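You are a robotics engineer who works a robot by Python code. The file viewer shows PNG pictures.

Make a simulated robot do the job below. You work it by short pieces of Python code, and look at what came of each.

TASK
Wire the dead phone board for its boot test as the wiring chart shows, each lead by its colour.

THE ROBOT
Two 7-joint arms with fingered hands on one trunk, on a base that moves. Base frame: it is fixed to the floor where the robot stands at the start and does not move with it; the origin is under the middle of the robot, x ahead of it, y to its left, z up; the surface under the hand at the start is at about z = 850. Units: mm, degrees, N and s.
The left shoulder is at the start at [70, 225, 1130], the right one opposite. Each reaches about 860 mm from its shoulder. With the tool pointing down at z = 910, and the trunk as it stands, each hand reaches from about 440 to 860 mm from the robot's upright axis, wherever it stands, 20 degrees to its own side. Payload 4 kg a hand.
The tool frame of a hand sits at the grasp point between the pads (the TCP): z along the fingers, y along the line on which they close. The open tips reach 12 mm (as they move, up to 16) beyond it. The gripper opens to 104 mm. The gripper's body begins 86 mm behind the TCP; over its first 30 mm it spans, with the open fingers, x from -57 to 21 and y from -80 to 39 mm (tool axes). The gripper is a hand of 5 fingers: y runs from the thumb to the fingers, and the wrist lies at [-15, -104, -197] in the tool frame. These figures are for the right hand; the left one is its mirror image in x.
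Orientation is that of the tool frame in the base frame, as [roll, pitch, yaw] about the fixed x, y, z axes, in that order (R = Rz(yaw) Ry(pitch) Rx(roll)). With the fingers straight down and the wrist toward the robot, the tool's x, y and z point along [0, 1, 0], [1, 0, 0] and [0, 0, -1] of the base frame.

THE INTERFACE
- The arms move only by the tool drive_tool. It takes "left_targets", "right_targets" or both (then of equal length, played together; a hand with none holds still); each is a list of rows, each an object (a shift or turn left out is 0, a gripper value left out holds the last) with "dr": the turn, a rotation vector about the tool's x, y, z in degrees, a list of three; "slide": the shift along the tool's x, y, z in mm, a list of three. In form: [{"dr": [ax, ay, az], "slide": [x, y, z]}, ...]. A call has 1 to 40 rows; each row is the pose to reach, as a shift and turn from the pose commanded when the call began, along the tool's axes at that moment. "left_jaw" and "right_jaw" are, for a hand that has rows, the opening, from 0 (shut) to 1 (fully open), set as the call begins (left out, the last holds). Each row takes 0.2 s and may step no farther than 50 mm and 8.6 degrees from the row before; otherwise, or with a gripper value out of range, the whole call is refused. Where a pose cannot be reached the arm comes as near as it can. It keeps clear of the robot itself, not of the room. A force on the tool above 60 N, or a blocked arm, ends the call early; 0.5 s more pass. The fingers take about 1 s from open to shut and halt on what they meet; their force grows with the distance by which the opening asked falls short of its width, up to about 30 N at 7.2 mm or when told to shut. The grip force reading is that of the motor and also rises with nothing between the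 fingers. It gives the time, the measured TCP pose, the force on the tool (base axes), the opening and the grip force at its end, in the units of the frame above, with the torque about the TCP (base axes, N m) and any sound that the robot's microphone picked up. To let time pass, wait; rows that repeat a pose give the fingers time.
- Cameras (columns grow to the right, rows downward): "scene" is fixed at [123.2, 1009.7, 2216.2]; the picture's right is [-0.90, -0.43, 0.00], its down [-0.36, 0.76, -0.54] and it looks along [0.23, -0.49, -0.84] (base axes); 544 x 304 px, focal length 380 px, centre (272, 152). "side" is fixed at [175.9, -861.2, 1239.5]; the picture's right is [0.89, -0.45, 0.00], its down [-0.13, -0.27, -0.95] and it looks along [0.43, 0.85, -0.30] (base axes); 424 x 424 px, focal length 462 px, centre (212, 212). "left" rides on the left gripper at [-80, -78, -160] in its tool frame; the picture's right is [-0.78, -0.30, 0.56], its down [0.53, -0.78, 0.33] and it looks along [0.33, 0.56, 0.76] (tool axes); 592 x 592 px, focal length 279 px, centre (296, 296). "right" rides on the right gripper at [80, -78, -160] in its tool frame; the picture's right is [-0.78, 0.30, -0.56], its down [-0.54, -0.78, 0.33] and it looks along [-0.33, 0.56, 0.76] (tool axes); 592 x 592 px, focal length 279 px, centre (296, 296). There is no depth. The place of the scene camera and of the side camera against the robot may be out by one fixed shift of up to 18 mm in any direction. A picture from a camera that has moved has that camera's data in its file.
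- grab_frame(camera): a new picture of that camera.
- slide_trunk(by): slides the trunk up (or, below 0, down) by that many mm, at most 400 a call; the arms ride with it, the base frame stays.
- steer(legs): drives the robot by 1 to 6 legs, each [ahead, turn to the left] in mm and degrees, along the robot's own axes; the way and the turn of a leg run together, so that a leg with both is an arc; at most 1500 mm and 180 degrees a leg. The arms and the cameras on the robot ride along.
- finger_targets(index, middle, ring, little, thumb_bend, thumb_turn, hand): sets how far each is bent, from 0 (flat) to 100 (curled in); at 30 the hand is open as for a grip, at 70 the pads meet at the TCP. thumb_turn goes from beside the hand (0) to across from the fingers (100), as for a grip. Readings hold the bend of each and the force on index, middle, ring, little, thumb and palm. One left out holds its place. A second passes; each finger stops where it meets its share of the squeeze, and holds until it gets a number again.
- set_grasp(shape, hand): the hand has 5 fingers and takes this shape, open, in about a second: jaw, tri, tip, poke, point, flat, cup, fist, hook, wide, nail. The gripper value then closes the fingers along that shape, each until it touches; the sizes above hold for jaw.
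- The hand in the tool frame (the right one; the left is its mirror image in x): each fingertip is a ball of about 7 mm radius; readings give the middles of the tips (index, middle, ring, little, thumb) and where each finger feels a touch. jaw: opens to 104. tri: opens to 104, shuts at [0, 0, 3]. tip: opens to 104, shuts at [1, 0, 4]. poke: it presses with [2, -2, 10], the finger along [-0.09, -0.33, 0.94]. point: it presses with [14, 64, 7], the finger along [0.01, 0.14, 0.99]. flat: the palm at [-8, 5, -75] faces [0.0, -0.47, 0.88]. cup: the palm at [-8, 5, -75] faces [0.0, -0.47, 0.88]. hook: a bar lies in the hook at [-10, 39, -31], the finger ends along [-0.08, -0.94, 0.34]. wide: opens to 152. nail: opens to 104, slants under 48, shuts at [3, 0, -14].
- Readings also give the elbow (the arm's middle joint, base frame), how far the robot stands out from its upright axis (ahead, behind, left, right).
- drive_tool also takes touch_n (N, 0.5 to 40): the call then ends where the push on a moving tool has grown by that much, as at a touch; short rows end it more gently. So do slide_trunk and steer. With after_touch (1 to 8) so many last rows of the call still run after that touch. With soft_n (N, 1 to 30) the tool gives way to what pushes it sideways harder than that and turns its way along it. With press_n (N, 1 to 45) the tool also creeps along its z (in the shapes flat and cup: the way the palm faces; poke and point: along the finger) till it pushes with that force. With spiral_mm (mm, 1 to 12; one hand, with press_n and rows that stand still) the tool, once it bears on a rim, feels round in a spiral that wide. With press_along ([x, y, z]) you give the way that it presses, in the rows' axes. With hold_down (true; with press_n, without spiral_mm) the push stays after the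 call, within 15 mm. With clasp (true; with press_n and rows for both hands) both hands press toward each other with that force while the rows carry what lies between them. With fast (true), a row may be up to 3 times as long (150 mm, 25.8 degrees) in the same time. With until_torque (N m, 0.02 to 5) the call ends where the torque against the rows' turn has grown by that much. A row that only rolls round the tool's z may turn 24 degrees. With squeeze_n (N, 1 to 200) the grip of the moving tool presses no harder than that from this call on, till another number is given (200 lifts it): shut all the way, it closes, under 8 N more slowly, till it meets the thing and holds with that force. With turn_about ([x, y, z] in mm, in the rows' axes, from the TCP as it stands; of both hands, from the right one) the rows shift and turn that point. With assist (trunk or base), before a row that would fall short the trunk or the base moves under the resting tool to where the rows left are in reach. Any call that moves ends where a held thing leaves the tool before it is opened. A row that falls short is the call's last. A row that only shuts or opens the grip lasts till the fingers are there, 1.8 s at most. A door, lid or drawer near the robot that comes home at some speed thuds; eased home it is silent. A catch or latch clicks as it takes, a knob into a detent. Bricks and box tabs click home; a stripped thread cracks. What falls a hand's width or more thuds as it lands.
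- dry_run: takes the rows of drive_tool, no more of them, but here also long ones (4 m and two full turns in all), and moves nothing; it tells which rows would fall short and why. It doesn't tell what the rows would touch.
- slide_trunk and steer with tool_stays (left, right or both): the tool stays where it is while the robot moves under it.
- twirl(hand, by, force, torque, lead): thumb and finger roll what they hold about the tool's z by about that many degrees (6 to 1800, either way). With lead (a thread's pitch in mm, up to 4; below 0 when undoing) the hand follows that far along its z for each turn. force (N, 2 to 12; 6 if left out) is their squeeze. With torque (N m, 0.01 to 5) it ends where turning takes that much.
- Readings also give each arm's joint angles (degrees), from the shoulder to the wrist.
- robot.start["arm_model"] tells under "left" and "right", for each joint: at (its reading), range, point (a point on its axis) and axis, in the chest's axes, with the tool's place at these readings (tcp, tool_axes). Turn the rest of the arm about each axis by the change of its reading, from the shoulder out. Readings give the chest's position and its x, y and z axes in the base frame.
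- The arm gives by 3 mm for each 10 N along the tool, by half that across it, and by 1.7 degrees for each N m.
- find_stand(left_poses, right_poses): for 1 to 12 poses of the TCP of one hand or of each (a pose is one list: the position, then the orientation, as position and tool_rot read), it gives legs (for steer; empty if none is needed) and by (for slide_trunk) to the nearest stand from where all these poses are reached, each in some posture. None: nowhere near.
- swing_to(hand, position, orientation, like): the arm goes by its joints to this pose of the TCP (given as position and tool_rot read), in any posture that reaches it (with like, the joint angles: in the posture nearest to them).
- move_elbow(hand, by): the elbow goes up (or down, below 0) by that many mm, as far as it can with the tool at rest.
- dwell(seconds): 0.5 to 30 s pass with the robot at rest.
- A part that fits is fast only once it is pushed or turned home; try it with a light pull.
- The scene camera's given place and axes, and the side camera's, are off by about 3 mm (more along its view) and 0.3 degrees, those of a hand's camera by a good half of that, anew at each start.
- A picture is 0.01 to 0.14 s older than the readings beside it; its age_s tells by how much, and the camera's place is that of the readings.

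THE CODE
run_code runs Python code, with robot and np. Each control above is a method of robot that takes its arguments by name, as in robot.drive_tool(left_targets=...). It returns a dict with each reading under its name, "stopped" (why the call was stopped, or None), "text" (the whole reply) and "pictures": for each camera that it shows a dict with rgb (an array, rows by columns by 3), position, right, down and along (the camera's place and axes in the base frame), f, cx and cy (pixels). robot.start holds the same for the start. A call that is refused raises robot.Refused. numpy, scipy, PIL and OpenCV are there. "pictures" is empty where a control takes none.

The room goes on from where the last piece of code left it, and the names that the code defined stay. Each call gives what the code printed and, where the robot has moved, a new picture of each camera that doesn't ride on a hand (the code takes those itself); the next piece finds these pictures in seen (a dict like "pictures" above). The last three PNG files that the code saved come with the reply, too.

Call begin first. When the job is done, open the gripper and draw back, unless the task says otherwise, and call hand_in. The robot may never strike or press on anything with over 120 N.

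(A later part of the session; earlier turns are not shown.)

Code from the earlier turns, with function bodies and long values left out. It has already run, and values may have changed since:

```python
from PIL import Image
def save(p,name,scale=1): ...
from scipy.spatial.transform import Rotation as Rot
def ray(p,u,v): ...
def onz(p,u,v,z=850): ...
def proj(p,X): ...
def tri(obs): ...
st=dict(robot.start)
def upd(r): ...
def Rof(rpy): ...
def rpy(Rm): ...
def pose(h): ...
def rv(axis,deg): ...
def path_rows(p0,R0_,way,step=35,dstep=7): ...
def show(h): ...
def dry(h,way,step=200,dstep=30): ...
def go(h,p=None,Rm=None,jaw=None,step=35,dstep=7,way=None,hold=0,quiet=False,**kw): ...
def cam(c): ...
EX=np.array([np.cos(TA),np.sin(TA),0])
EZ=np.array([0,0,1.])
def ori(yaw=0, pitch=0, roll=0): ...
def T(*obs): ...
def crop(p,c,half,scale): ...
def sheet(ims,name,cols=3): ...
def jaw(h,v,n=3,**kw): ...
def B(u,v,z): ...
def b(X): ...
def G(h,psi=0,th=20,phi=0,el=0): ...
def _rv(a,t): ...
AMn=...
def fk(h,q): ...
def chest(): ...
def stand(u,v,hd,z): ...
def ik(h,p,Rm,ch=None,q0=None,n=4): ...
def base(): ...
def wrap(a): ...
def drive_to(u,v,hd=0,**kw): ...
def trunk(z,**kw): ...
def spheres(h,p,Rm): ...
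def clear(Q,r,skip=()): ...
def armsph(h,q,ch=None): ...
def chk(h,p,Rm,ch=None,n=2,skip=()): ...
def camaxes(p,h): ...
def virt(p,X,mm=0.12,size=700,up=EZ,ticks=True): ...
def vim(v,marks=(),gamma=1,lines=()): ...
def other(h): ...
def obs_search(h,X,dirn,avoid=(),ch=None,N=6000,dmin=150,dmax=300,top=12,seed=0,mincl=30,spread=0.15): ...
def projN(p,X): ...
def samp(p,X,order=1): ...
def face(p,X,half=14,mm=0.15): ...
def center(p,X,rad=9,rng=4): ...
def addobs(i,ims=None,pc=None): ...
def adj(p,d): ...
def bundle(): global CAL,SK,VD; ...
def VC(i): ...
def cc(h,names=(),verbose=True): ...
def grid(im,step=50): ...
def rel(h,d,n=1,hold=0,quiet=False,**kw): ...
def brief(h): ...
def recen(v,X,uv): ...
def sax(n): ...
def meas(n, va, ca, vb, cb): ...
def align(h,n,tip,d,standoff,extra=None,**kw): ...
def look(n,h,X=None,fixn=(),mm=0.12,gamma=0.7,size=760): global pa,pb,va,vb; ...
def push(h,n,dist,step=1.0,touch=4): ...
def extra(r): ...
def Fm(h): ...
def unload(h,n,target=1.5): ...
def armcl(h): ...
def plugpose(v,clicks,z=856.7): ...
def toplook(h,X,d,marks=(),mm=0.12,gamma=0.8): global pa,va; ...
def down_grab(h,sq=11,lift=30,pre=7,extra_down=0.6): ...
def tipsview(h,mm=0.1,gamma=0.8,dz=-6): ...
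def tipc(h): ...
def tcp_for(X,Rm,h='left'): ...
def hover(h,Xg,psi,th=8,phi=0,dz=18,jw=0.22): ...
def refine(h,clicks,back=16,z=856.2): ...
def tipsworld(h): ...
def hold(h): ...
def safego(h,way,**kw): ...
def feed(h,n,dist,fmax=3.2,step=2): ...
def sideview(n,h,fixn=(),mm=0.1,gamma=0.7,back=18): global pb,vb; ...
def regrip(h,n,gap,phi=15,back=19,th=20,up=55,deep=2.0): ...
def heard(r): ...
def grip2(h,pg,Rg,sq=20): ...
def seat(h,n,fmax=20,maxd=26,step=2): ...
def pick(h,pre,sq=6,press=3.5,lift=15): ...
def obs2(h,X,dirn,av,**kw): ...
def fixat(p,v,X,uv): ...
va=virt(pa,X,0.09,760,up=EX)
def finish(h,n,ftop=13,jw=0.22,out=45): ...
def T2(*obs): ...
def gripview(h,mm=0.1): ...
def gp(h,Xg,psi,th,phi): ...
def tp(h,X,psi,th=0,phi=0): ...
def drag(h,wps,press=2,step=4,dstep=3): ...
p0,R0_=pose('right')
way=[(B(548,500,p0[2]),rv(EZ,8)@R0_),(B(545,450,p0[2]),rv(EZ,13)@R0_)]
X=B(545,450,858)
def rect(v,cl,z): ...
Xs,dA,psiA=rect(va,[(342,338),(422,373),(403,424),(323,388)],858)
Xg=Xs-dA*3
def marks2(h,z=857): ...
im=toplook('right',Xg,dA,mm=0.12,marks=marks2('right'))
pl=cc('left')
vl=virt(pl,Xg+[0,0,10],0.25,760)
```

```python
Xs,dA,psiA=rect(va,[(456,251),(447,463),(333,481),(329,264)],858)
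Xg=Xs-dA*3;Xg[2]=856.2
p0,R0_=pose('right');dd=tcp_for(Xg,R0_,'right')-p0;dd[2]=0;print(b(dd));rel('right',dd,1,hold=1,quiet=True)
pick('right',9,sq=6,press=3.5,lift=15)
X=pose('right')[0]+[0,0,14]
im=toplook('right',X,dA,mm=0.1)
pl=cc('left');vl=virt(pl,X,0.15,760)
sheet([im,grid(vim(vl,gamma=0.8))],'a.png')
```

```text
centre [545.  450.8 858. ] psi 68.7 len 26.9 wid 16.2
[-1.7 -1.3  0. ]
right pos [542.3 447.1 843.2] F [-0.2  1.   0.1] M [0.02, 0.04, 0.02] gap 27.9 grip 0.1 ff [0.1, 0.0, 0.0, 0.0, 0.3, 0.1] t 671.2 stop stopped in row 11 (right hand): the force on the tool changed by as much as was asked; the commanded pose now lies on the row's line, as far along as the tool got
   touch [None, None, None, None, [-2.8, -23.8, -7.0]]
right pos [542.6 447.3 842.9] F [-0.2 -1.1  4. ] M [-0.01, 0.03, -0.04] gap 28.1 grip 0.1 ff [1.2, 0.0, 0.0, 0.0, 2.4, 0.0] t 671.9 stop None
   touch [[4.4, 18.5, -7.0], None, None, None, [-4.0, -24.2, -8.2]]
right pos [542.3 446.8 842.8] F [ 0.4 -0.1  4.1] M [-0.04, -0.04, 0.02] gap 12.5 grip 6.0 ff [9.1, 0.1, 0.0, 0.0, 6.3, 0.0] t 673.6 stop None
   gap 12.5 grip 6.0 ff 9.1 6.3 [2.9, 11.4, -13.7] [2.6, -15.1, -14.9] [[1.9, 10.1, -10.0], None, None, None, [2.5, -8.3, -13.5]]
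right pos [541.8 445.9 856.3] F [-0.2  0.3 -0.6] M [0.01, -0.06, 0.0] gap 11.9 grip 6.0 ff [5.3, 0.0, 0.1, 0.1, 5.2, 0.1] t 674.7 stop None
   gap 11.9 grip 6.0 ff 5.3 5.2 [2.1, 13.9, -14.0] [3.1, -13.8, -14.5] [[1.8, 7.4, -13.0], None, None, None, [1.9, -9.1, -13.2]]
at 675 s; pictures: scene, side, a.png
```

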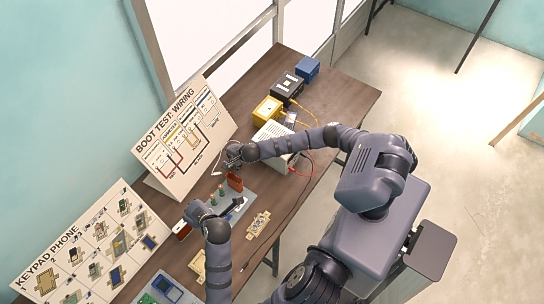

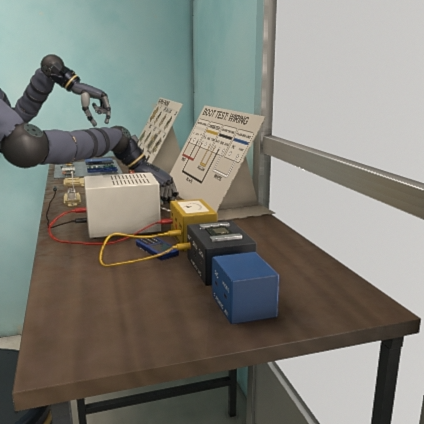

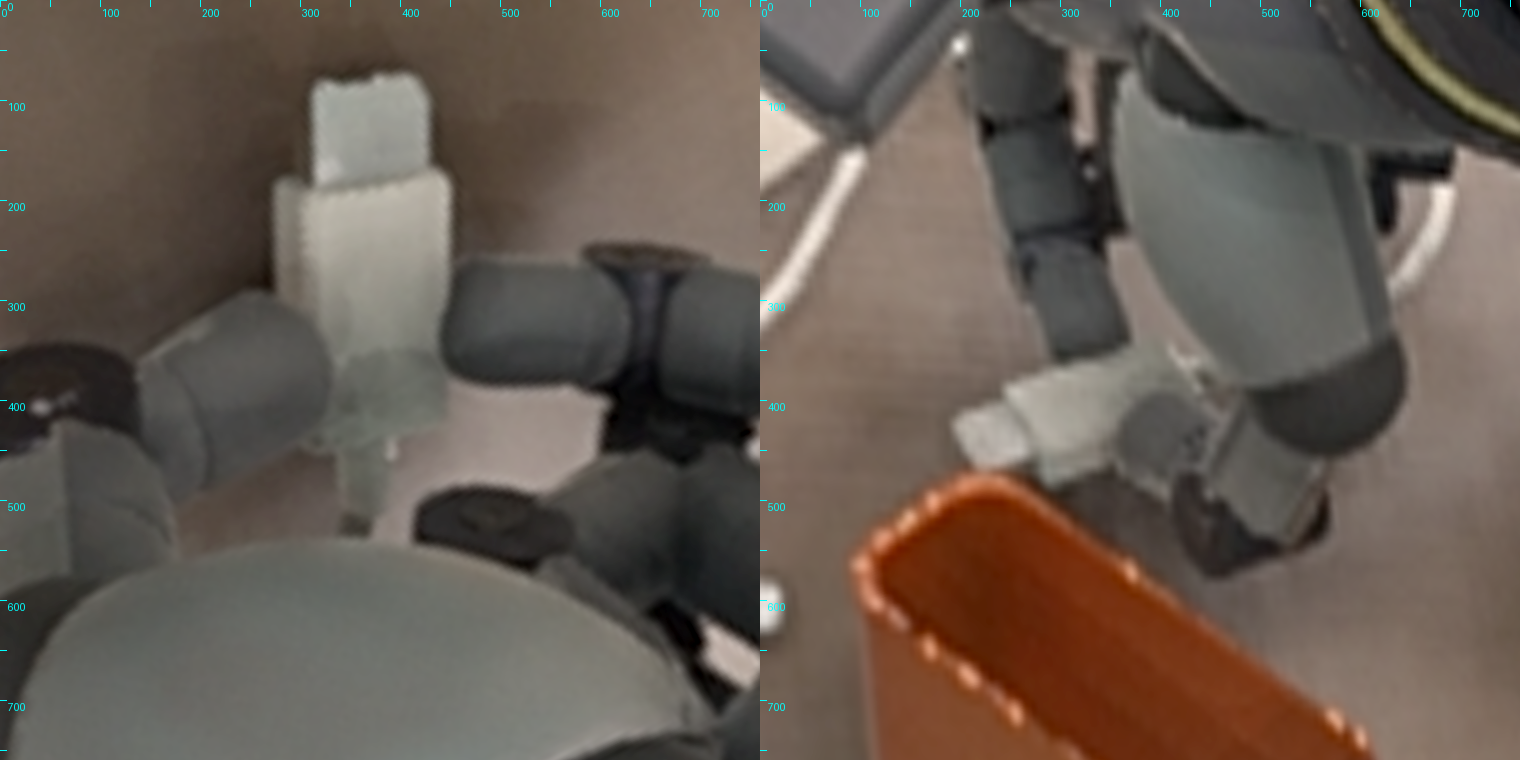

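```python
def toolview(h,mm=0.08,size=640):
    p=cc(h);p0,R0_=pose(h);s=1 if h=='right' else -1
    return virt(p,p0+R0_@(tipc(h)+[s*6,0,2]),mm,size,up=R0_@np.array([s*1.,0,0]))
def diffview(v0,v1,name='a.png',extra=()):
    a=v0['rgb'].mean(2);c=v1['rgb'].mean(2);o=np.stack([a,c,c],2).astype(np.uint8)
    sheet([grid(vim(v0,gamma=0.8)),grid(vim(v1,gamma=0.8)),Image.fromarray(o)]+list(extra),name)
v0=toolview('right')
for i in range(4):
    r=upd(robot.dwell(seconds=5));hold('right')
v1=toolview('right');diffview(v0,v1)
```

```text
gap 11.9 grip 5.7 ff 5.2 5.4 [2.1, 13.9, -14.0] [3.1, -13.8, -14.5] [[2.4, 7.0, -12.2], None, None, None, [2.9, -9.5, -12.9]]
   gap 12.0 grip 6.2 ff 5.8 5.8 [3.5, 12.0, -14.1] [2.5, -15.6, -14.9] [[0.8, 6.9, -10.9], None, None, None, [2.3, -8.8, -14.4]]
   gap 12.0 grip 5.8 ff 5.8 5.8 [3.5, 12.0, -14.1] [2.5, -15.6, -14.9] [[0.8, 7.3, -11.0], None, None, None, [1.7, -8.7, -14.8]]
   gap 11.1 grip 6.0 ff 5.6 5.7 [3.5, 12.0, -14.1] [2.8, -15.6, -14.8] [[2.4, 7.7, -12.4], None, None, None, [2.9, -9.6, -14.0]]
at 695 s; pictures: scene, side, a.png
```

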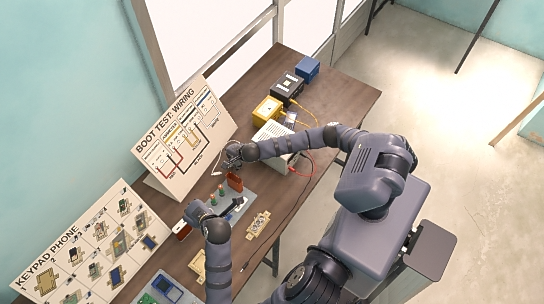

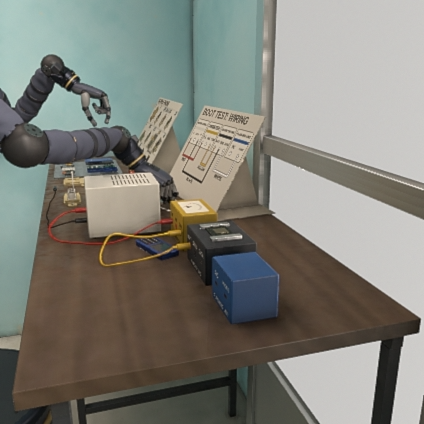

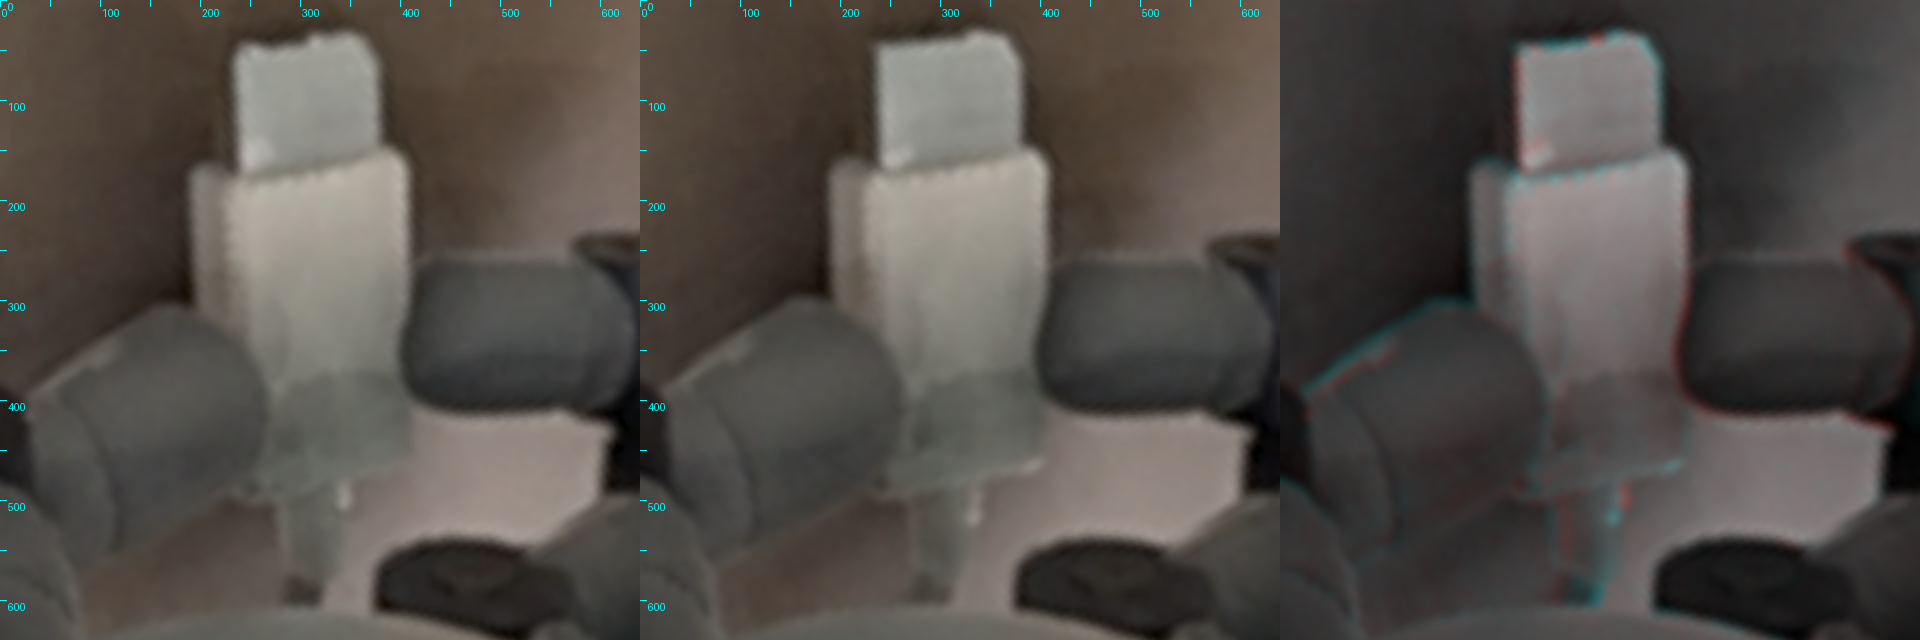

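```python
Xc=B(500,366,974)
for ps_,off in ((225,-3),(45,3)):
    d_=B(np.cos(np.radians(ps_)),np.sin(np.radians(ps_)),0)
    X=Xc+B(-2,-2,4)
    print(ps_,chk('right',*gp('right',X,ps_,5,0),n=3,skip=('supply',)))
print(AMn['right'][5])
pl=cc('left');vl=virt(pl,Xc,0.3,700);pr=cc('right');print(proj(pr,Xc),proj(pl,Xc))
ps_=cam('side');vs=virt(ps_,Xc,0.5,700)
sheet([grid(vim(vl,marks=[Xc])),grid(vim(vs,marks=[Xc]))],'a.png')
```

```text
225 ({'q': array([  76.,   21.,  -85.,   36.,  113., -102., -117.]), 'err': 0.1, 'margin': 13, 'elb': array([ 297.,  249., 1215.]), 'wr': array([ 595.,  314., 1158.])}, 'hand', (101.8, 'table', 4), 'arm', (131.0, 'chart20', 4))
45 ({'q': array([ 73.,  40., -91., 102.,  39., -90., 113.]), 'err': 0.0, 'margin': 25, 'elb': array([ 244.,  151., 1212.]), 'wr': array([ 401.,  414., 1158.])}, 'hand', (101.8, 'table', 4), 'arm', (137.6, 'supply', 4))
[[ -66.  170.]
 [ -23.  147.]
 [-147.  147.]
 [   2.  144.]
 [-164.  164.]
 [-115.  115.]
 [-172.  172.]]
[594.8 411.4] [643.6 121.7]
at 695 s; pictures: a.png
```

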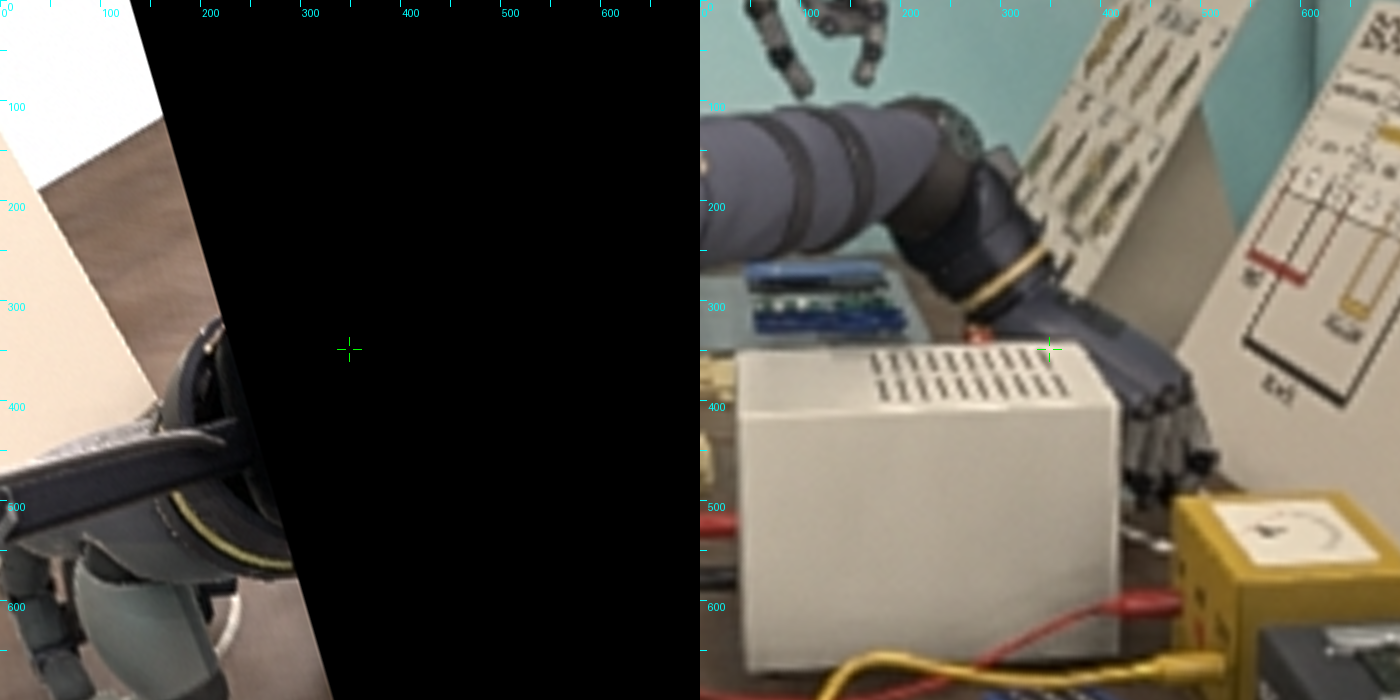

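```python
X=Xc+B(-2,-2,4)
wayR=[gp('right',B(545,445,930),72,5,0),gp('right',B(545,435,1015),100,5,0),gp('right',B(535,410,1025),160,5,0),gp('right',B(515,380,1015),225,5,0)]
print(dry('right',wayR+[gp('right',X,225,5,0)]))
c=obs_search('left',Xc,B(-0.75,0.6,0.3),avoid=wayR+[gp('right',X,225,5,0)],dmin=170,dmax=300)
```

```text
every row is in reach
right fingertips at the last pose, as now bent (base frame): [[544.0, 286.0, 977.0], [565.0, 283.0, 1020.0], [580.0, 290.0, 1025.0], [590.0, 298.0, 1030.0], [559.0, 264.0, 978.0]]
313 tcp [441.9 589.5 947.5] rpy [141.3  -1.5  69. ] {'q': array([ 14.,  21., -54., 112., -37., -54.,  61.]), 'err': 0.0, 'margin': 32, 'elb': array([ 77., 899., 986.]), 'wr': array([ 244.,  643., 1036.])} cl 33 53.7 cam [ 267.9  541.  1021.4] [-209.6 -187. ]
at 695 s; pictures: scene, side
```

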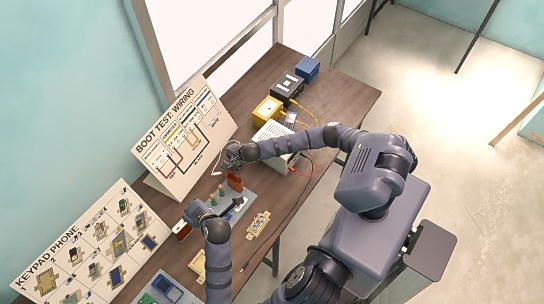

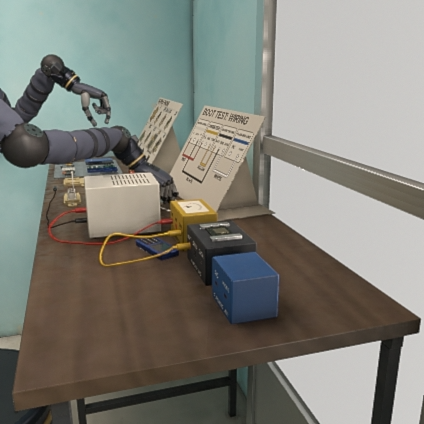

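```python
safego('right',wayR,step=20,dstep=7,hold=1);hold('right')
pa=cc('right');va=virt(pa,Xc,0.15,760,up=B(-1,-1,0))
v2=toolview('right')
sheet([grid(vim(va,gamma=1,marks=[Xc])),grid(vim(v2,gamma=0.8))],'a.png')
```

```text
right pos [570.9, 289.9, 1000.0] rot [-180.0, -4.9, -144.7] F [0.6, 0.2, -0.3] gap 11.0 grip 6.2 ff [5.5, 0.0, 0.1, 0.0, 5.6, 0.0] q [75.1, 14.6, -62.7, 29.5, 92.9, -111.3, -115.9] elb [345.5, 225.0, 1212.8] t 700.7 stop None
   err [-1.3  0.3 -0.2] 0.1
   armcl (138.8, 'chart24', 4)
   gap 11.0 grip 6.2 ff 5.5 5.6 [3.5, 12.0, -14.1] [2.8, -15.6, -14.8] [[2.5, 7.2, -11.8], None, None, None, [3.2, -8.7, -13.9]]
at 701 s; pictures: scene, side, a.png
```

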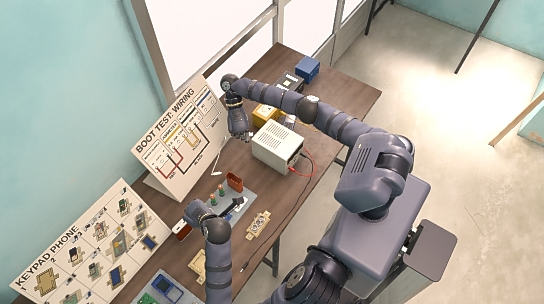

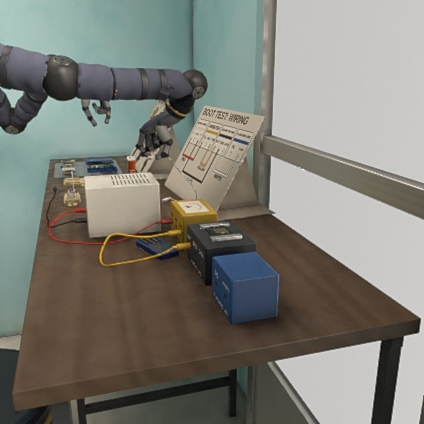

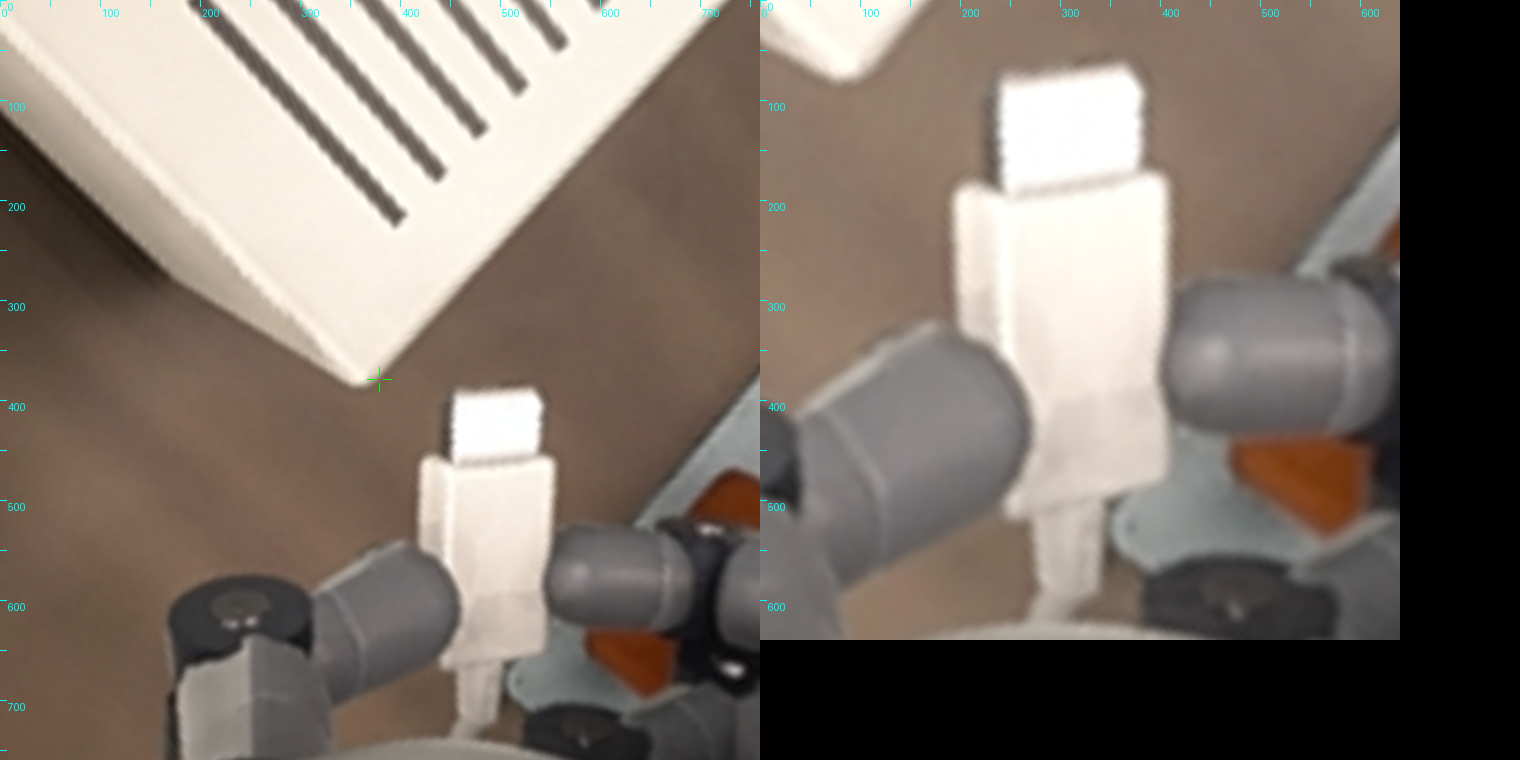

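```python
Xc2=onz(va,360,395,974);print(b(Xc2), b(onz(va,700,35,974)), b(onz(va,50,70,974)))
dg=B(-1,-1,0)/np.sqrt(2)
ft=np.array(st['right_fingertips']);mid=(ft[0]+ft[4])/2;print(mid)
Rg=G('right',225,5,0);Xp=Xc2+dg*4.5+EZ*7
pg=Xp-Rg@mid
go('right',pg+[0,0,12],Rg,step=8,hold=1,quiet=True);brief('right')
e=pg+[0,0,12]-pose('right')[0];print(b(e))
r=rel('right',[e[0],e[1],-18],18,touch_n=1.5);hold('right')
pa=cc('right');va=virt(pa,Xp,0.1,700,up=dg)
sheet([grid(vim(va,gamma=1.3,marks=[Xc2])),grid(vim(toolview('right'),gamma=1.3))],'a.png')
```

```text
[503.7 365.3 974. ] [426.3 368.  974. ] [500.8 301.1 974. ]
[  3.1  -1.8 -14.4]
right pos [501.4 364.4 978. ] F [-0.2  0.5 -0.3] M [-0.01, 0.01, 0.01] gap 11.0 grip 5.9 ff [5.6, 0.1, 0.0, 0.0, 5.6, 0.0] t 702.1 stop None
[-0.9  0.3  0.3]
right pos [500.6 365.6 968.1] F [-0.1 -0.3  0.8] M [0.0, -0.02, 0.0] gap 11.1 grip 6.6 ff [6.2, 0.1, 0.0, 0.0, 7.2, 0.0] t 705.2 stop stopped in row 13 (right hand): the force on the tool changed by as much as was asked; the commanded pose now lies on the row's line, as far along as the tool got
   gap 11.1 grip 6.6 ff 6.2 7.2 [3.5, 12.0, -14.1] [2.6, -14.7, -15.0] [[1.7, 6.9, -11.8], None, None, None, [2.1, -9.0, -14.4]]
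at 705 s; pictures: scene, side, a.png
```

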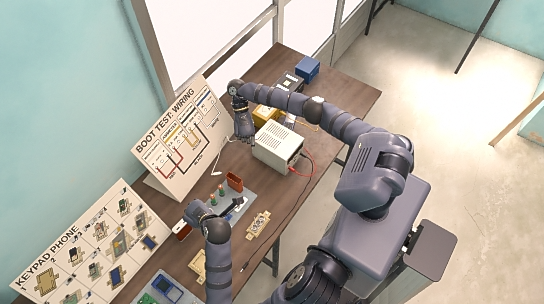

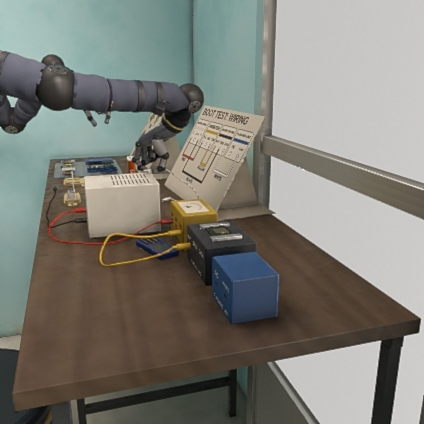

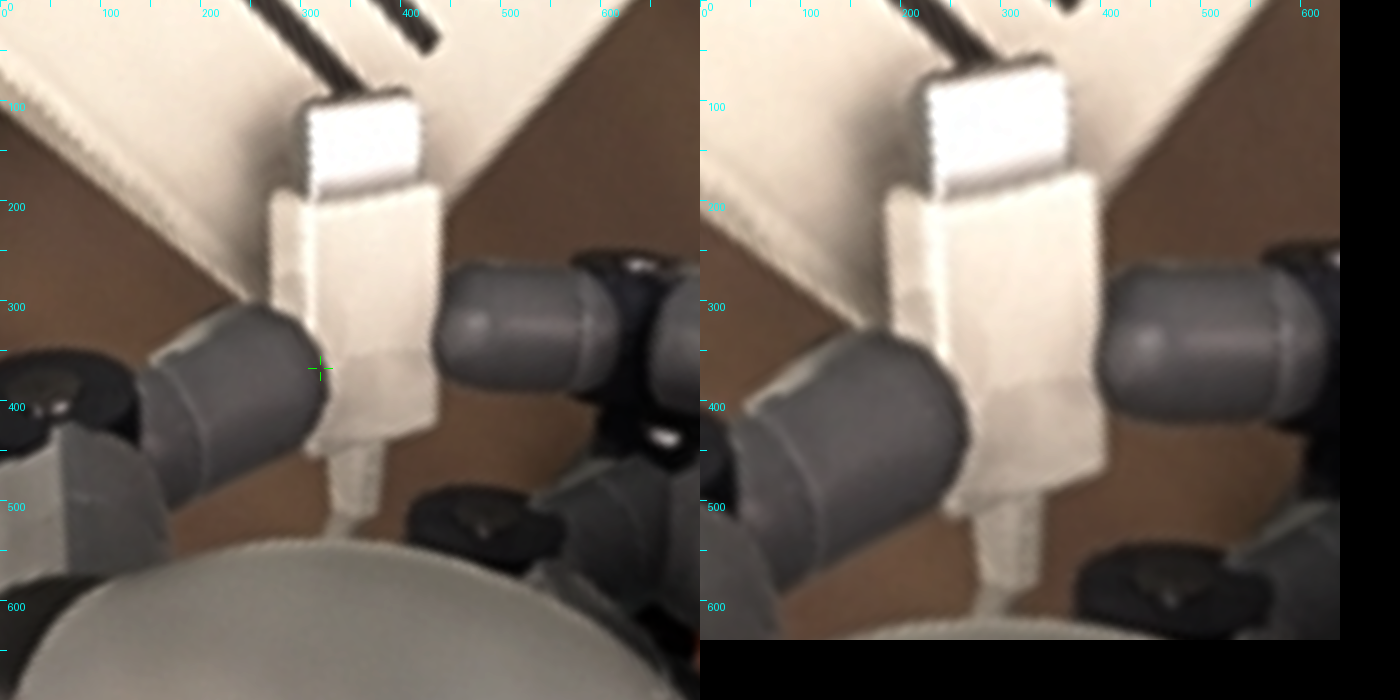

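```python
def stepdown(h,n,d=1.0,fmax=6,**kw):
    for i in range(n):
        r=rel(h,[0,0,-d],1,hold=2,quiet=True,**kw)
        print(b(pose(h)[0]),Fm(h),st[h+'_finger_gap'],st[h+'_finger forces'],st[h+'_touch'][0],st[h+'_touch'][4],(r['stopped'] or '')[:40])
        if Fm(h)[2]>fmax: break
stepdown('right',1)
jaw('right',0.0,3,squeeze_n=3);hold('right')
stepdown('right',4,fmax=5)
v3=toolview('right');diffview(v1,v3)
```

```text
[500.7 365.6 967.8] [-0.3 -0.4  1.9] 11.2 [6.4, 0.0, 0.1, 0.0, 6.8, 0.1] [0.6, 6.1, -11.0] [1.9, -9.4, -15.2] 
   gap 12.3 grip 3.1 ff 3.3 3.7 [3.5, 12.0, -14.1] [2.6, -14.7, -15.0] [[2.4, 7.1, -12.1], None, None, None, [2.2, -9.1, -14.1]]
[500.4 364.9 966.7] [ 0.3 -0.1  2.2] 12.6 [3.6, 0.0, 0.1, 0.0, 3.7, 0.0] [1.6, 7.6, -13.2] [2.1, -9.2, -14.7] 
[500.6 364.4 965.9] [-0.1 -0.   4. ] 12.8 [3.8, 0.0, 0.1, 0.1, 4.4, 0.0] [2.5, 6.9, -12.3] [3.2, -8.9, -15.1] 
[500.7 364.5 965.7] [ 0.  -0.4  4.6] 12.5 [4.1, 0.0, 0.0, 0.0, 4.7, 0.0] [2.2, 7.8, -12.0] [3.1, -9.4, -15.1] 
[501.1 365.  965.2] [ 0.7 -1.   5.9] 13.2 [4.1, 0.0, 0.0, 0.0, 7.0, 0.0] [2.9, 6.1, -14.1] [3.8, -9.2, -13.8]
at 710 s; pictures: scene, side, a.png
```

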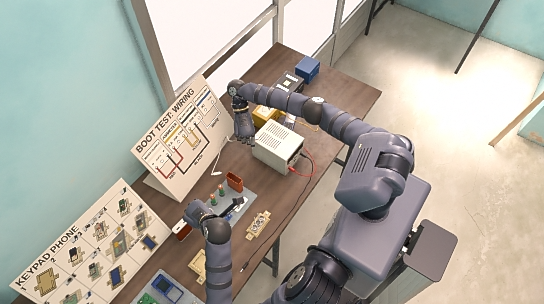

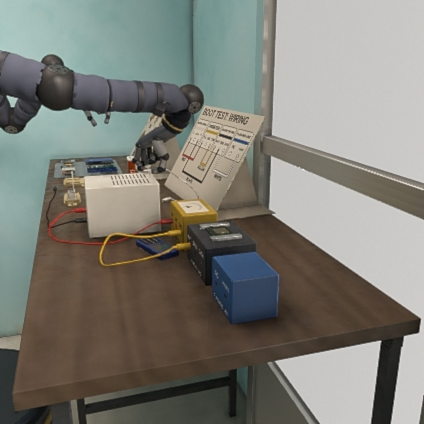

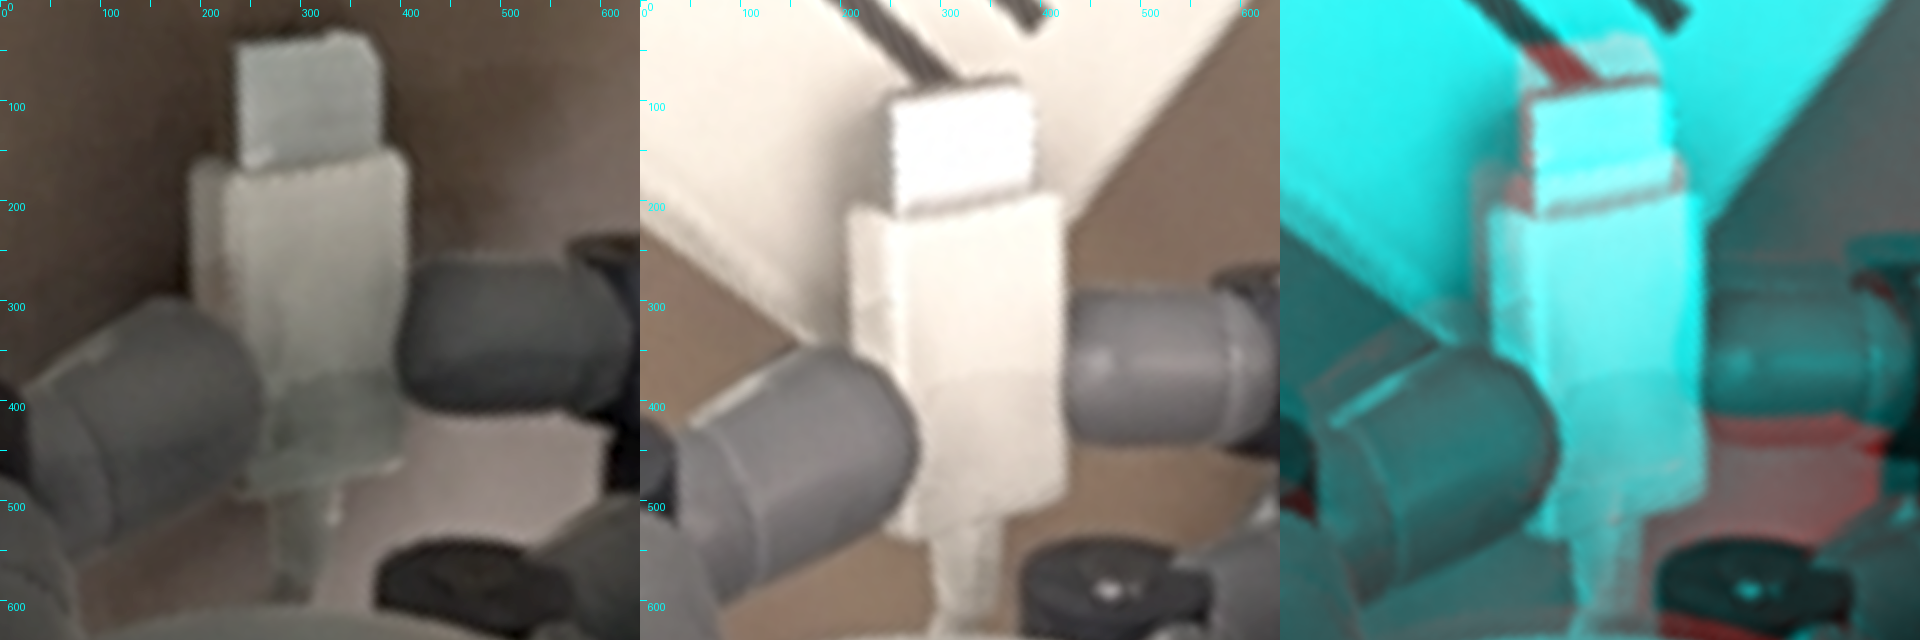

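```python
jaw('right',0.0,5,squeeze_n=1);hold('right');print(b(pose('right')[0]),Fm('right'))
r=upd(robot.dwell(seconds=1.5));hold('right');print(b(pose('right')[0]),Fm('right'))
v4=toolview('right')
pl=cc('left');print(proj(pl,Xp))
diffview(v3,v4)
```

```text
gap 13.6 grip 1.3 ff 1.9 5.5 [3.5, 12.0, -14.1] [3.1, -15.3, -15.9] [[2.9, 6.7, -13.5], None, None, None, [3.8, -8.8, -13.6]]
[501.1 365.2 965.1] [ 0.4 -0.5  5.8]
   gap 13.6 grip 0.6 ff 2.0 5.5 [3.5, 12.0, -14.1] [3.1, -15.3, -15.9] [[4.3, 6.4, -14.5], None, None, None, [4.1, -8.3, -13.3]]
[501.1 365.2 965.1] [ 0.2 -0.3  5.6]
[650.2 112.4]
at 712 s; pictures: scene, side, a.png
```

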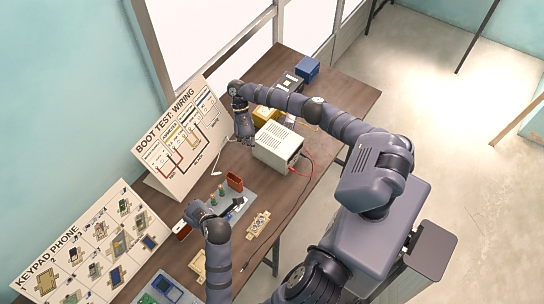

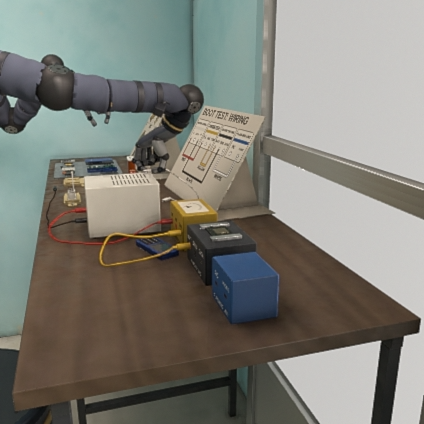

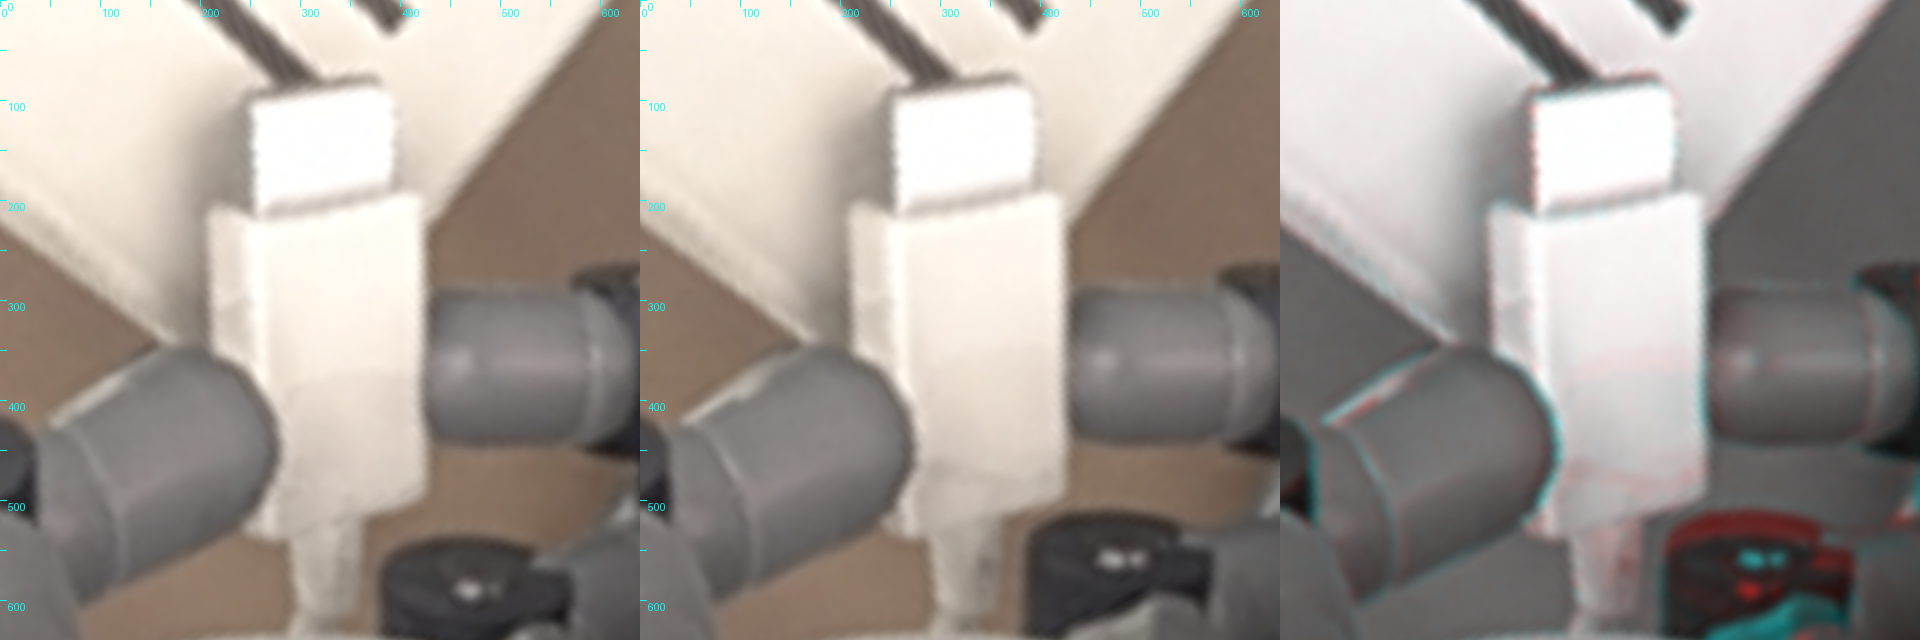

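```python
rel('right',[0,0,2],1,hold=2,quiet=True);hold('right');print(b(pose('right')[0]),Fm('right'))
c=obs_search('left',Xp,B(-1,0.15,0.3),avoid=[pose('right')],dmin=150,dmax=260,N=8000,mincl=35)
```

```text
gap 13.5 grip 0.7 ff 1.7 3.6 [3.5, 12.0, -14.1] [3.1, -15.3, -15.9] [[2.4, 6.3, -13.2], None, None, None, [3.6, -8.6, -13.4]]
[501.1 365.2 965.5] [-0.6 -0.1  3. ]
203 tcp [502.1 470.1 974.5] rpy [134.1  11.3  78. ] {'q': array([ 32.,   2., -68.,  87., -49., -66.,  90.]), 'err': 0.0, 'margin': 25, 'elb': array([ 166.,  791., 1012.]), 'wr': array([ 289.,  506., 1033.])} cl 35 48.2 cam [ 330.2  409.7 1044.4] [-167.2  -18.9]
214 tcp [ 497.8  500.5 1000.9] rpy [138.3  -9.9  80.1] {'q': array([ 34.,   1., -66.,  93., -42., -76.,  62.]), 'err': 0.0, 'margin': 24, 'elb': array([ 176.,  786., 1018.]), 'wr': array([ 289.,  503., 1080.])} cl 36 73.4 cam [ 332.7  410.9 1053.7] [-208.   -82.1]
215 tcp [484.  470.1 995.8] rpy [126.7  -4.   82.8] {'q': array([ 29.,  -3., -70.,  85., -61., -73.,  78.]), 'err': 0.0, 'margin': 20, 'elb': array([ 154.,  763., 1006.]), 'wr': array([ 263.,  473., 1031.])} cl 35 47.6 cam [ 312.7  380.6 1023.2] [-160.5  -32.1]
at 713 s; pictures: scene, side
```

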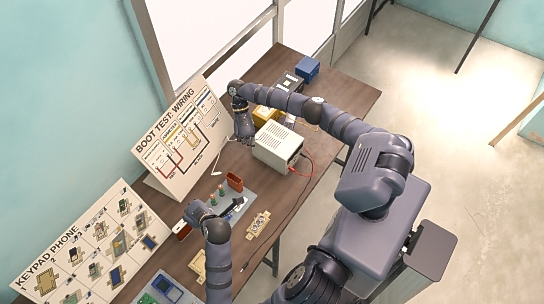

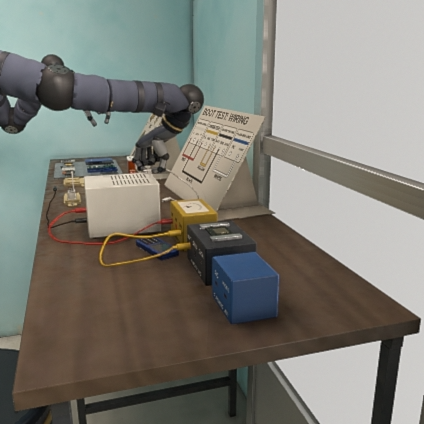

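```python
po,Ro=c[1];po=po+B(-15,0,5)
way=[(B(440,600,1080),Rot.from_matrix([pose('left')[1],Ro]).mean().as_matrix()),(po+[0,0,40],Ro),(po,Ro)]
for w in way: print(chk('left',*w))
safego('left',way,step=20,dstep=5,hold=1)
pl=cc('left');vl=virt(pl,Xp,0.08,760)
sheet([grid(vim(vl,gamma=1.1)),grid(vim(toolview('right'),gamma=1.2))],'a.png');hold('right')
```

```text
({'q': array([ 45.,  21., -60., 125.,  -3., -94.,  59.]), 'err': 0.0, 'margin': 19, 'elb': array([ 213.,  902., 1073.]), 'wr': array([ 262.,  629., 1213.])}, 'hand', (131.4, 'case', 0), 'arm', (155.6, 'table', 0))
({'q': array([ 34.,  -0., -63., 100., -41., -80.,  54.]), 'err': 0.0, 'margin': 23, 'elb': array([ 177.,  779., 1020.]), 'wr': array([ 274.,  503., 1125.])}, 'hand', (81.2, 'case', 0), 'arm', (83.9, 'jig', 1))
({'q': array([ 31.,   1., -65.,  96., -44., -77.,  59.]), 'err': 0.0, 'margin': 24, 'elb': array([ 164.,  784., 1011.]), 'wr': array([ 274.,  503., 1085.])}, 'hand', (41.4, 'case', 0), 'arm', (74.1, 'jig', 2))
left pos [559.2, 412.5, 1005.7] rot [138.1, -10.0, 80.0] F [0.1, -0.6, -0.6] gap 23.9 grip 0.2 ff [0.0, 0.0, 0.0, 0.0, 0.1, 0.0] q [36.5, 3.1, -71.1, 95.8, -40.0, -80.9, 64.1] elb [319.5, 755.6, 1024.3] t 716.6 stop None
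   err [-0.3 -0.4 -0.2] 0.2
   armcl (77.7, 'jig', 2)
   gap 13.3 grip 0.7 ff 1.8 3.1 [3.1, 13.8, -14.2] [3.1, -15.3, -15.9] [[3.4, 6.9, -14.1], None, None, None, [4.3, -9.2, -13.4]]
at 717 s; pictures: scene, side, a.png
```

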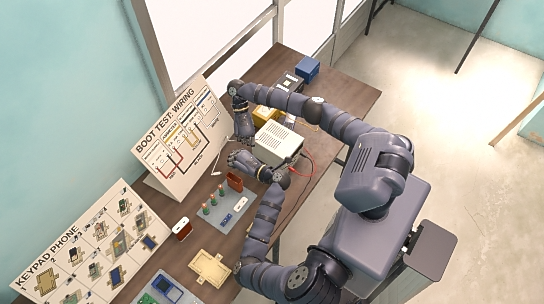

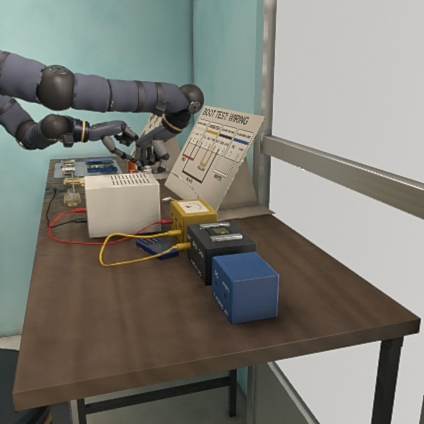

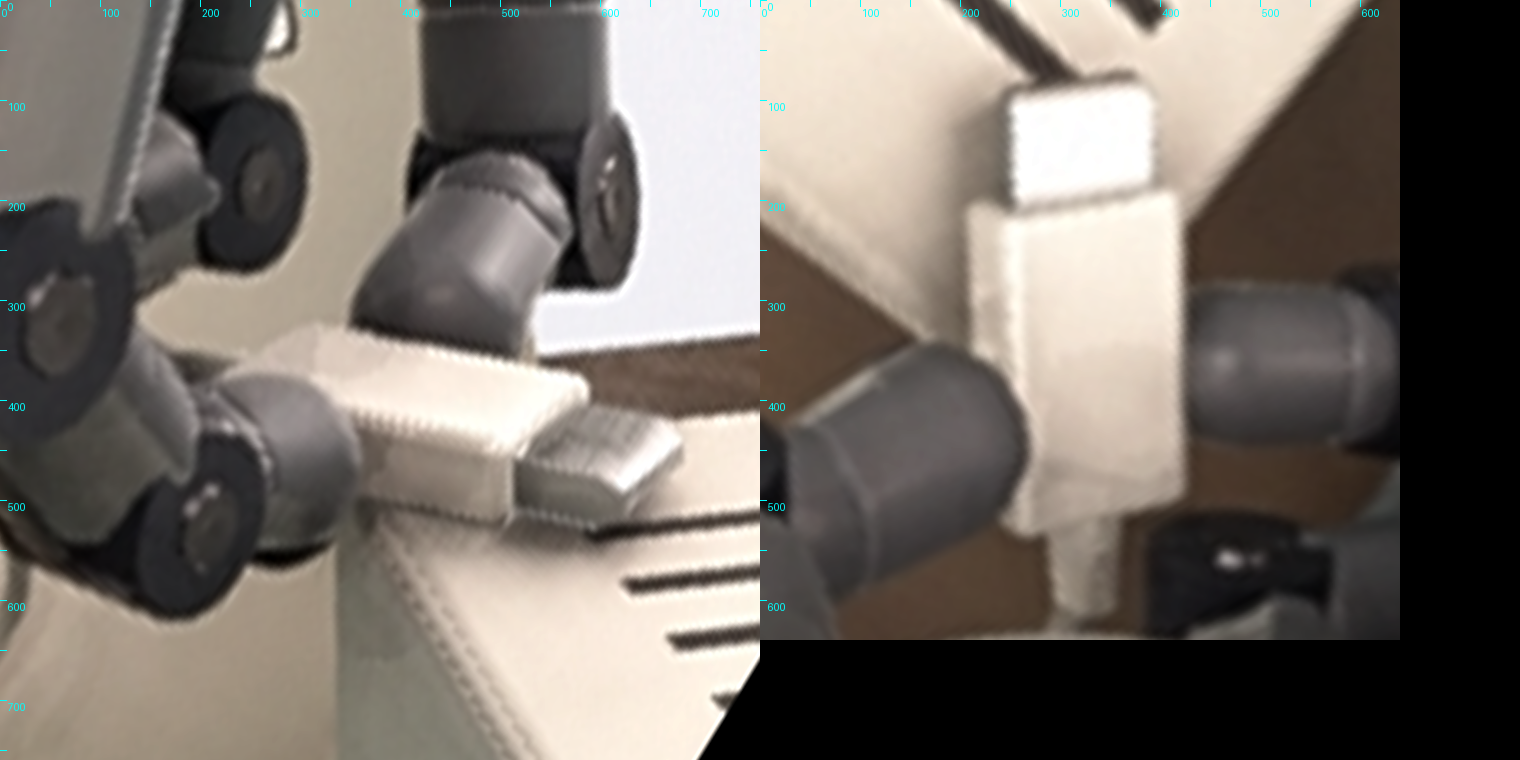

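```python
def rock(h,amp,n,axis,about,down=0):
    p0,R0_=pose(h);way=[]
    seq=[amp,0,-amp,0]*n
    for i,a in enumerate(seq):
        Q=rv(axis,a);way.append((about+Q@(p0-about)-EZ*down*(i+1)/len(seq),Q@R0_))
    go(h,way=way,step=5,dstep=6,hold=2,quiet=True)
def rep(h): print(b(pose(h)[0]),Fm(h),st[h+'_finger_gap'],st[h+'_finger forces'],st[h+'_touch'][0],st[h+'_touch'][4],st[h+'_fingertips'][0],st[h+'_fingertips'][4])
stepdown('right',3,fmax=5.5)
p0,R0_=pose('right');ft=np.array(st['right_fingertips']);Xi=p0+R0_@ft[0]
# thumb side down by 4 deg about the index tip
ax=dg*np.sign(np.cross(dg,p0+R0_@ft[4]-Xi)@(-EZ))
Q=rv(ax,3);go('right',Xi+Q@(p0-Xi),Q@R0_,step=3,dstep=1.5,hold=2,quiet=True);rep('right')
p0,R0_=pose('right')
rock('right',5,2,R0_[:,1],p0+R0_@mid);rep('right')
pl=cc('left');vl2=virt(pl,Xp,0.08,760)
sheet([grid(vim(vl2,gamma=1.1)),grid(vim(toolview('right'),gamma=1.2))],'a.png')
```

```text
[501.3 364.9 965.4] [0.4 0.1 4. ] 13.4 [2.0, 0.0, 0.0, 0.0, 4.5, 0.1] [3.0, 6.3, -14.6] [4.6, -9.3, -10.5] 
[501.4 364.8 965. ] [0.8 0.1 6.7] 13.1 [2.1, 0.0, 0.0, 0.0, 5.8, 0.0] [2.8, 6.8, -14.1] [5.8, -9.9, -10.8] 
[501.  364.9 965.1] [ 1.7 -0.3  6.8] 13.7 [2.1, 0.0, 0.0, 0.0, 7.1, 0.0] [3.2, 6.6, -13.9] [5.8, -8.8, -10.6] [3.1, 13.8, -14.2] [3.1, -15.3, -15.9]
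[500.1 366.5 964.6] [1.4 0.3 6.2] 13.7 [2.2, 0.0, 0.1, 0.0, 8.1, 0.0] [2.7, 8.4, -14.2] [4.4, -9.2, -11.8] [3.1, 13.8, -14.2] [2.2, -14.7, -17.4]
at 722 s; pictures: scene, side, a.png
```

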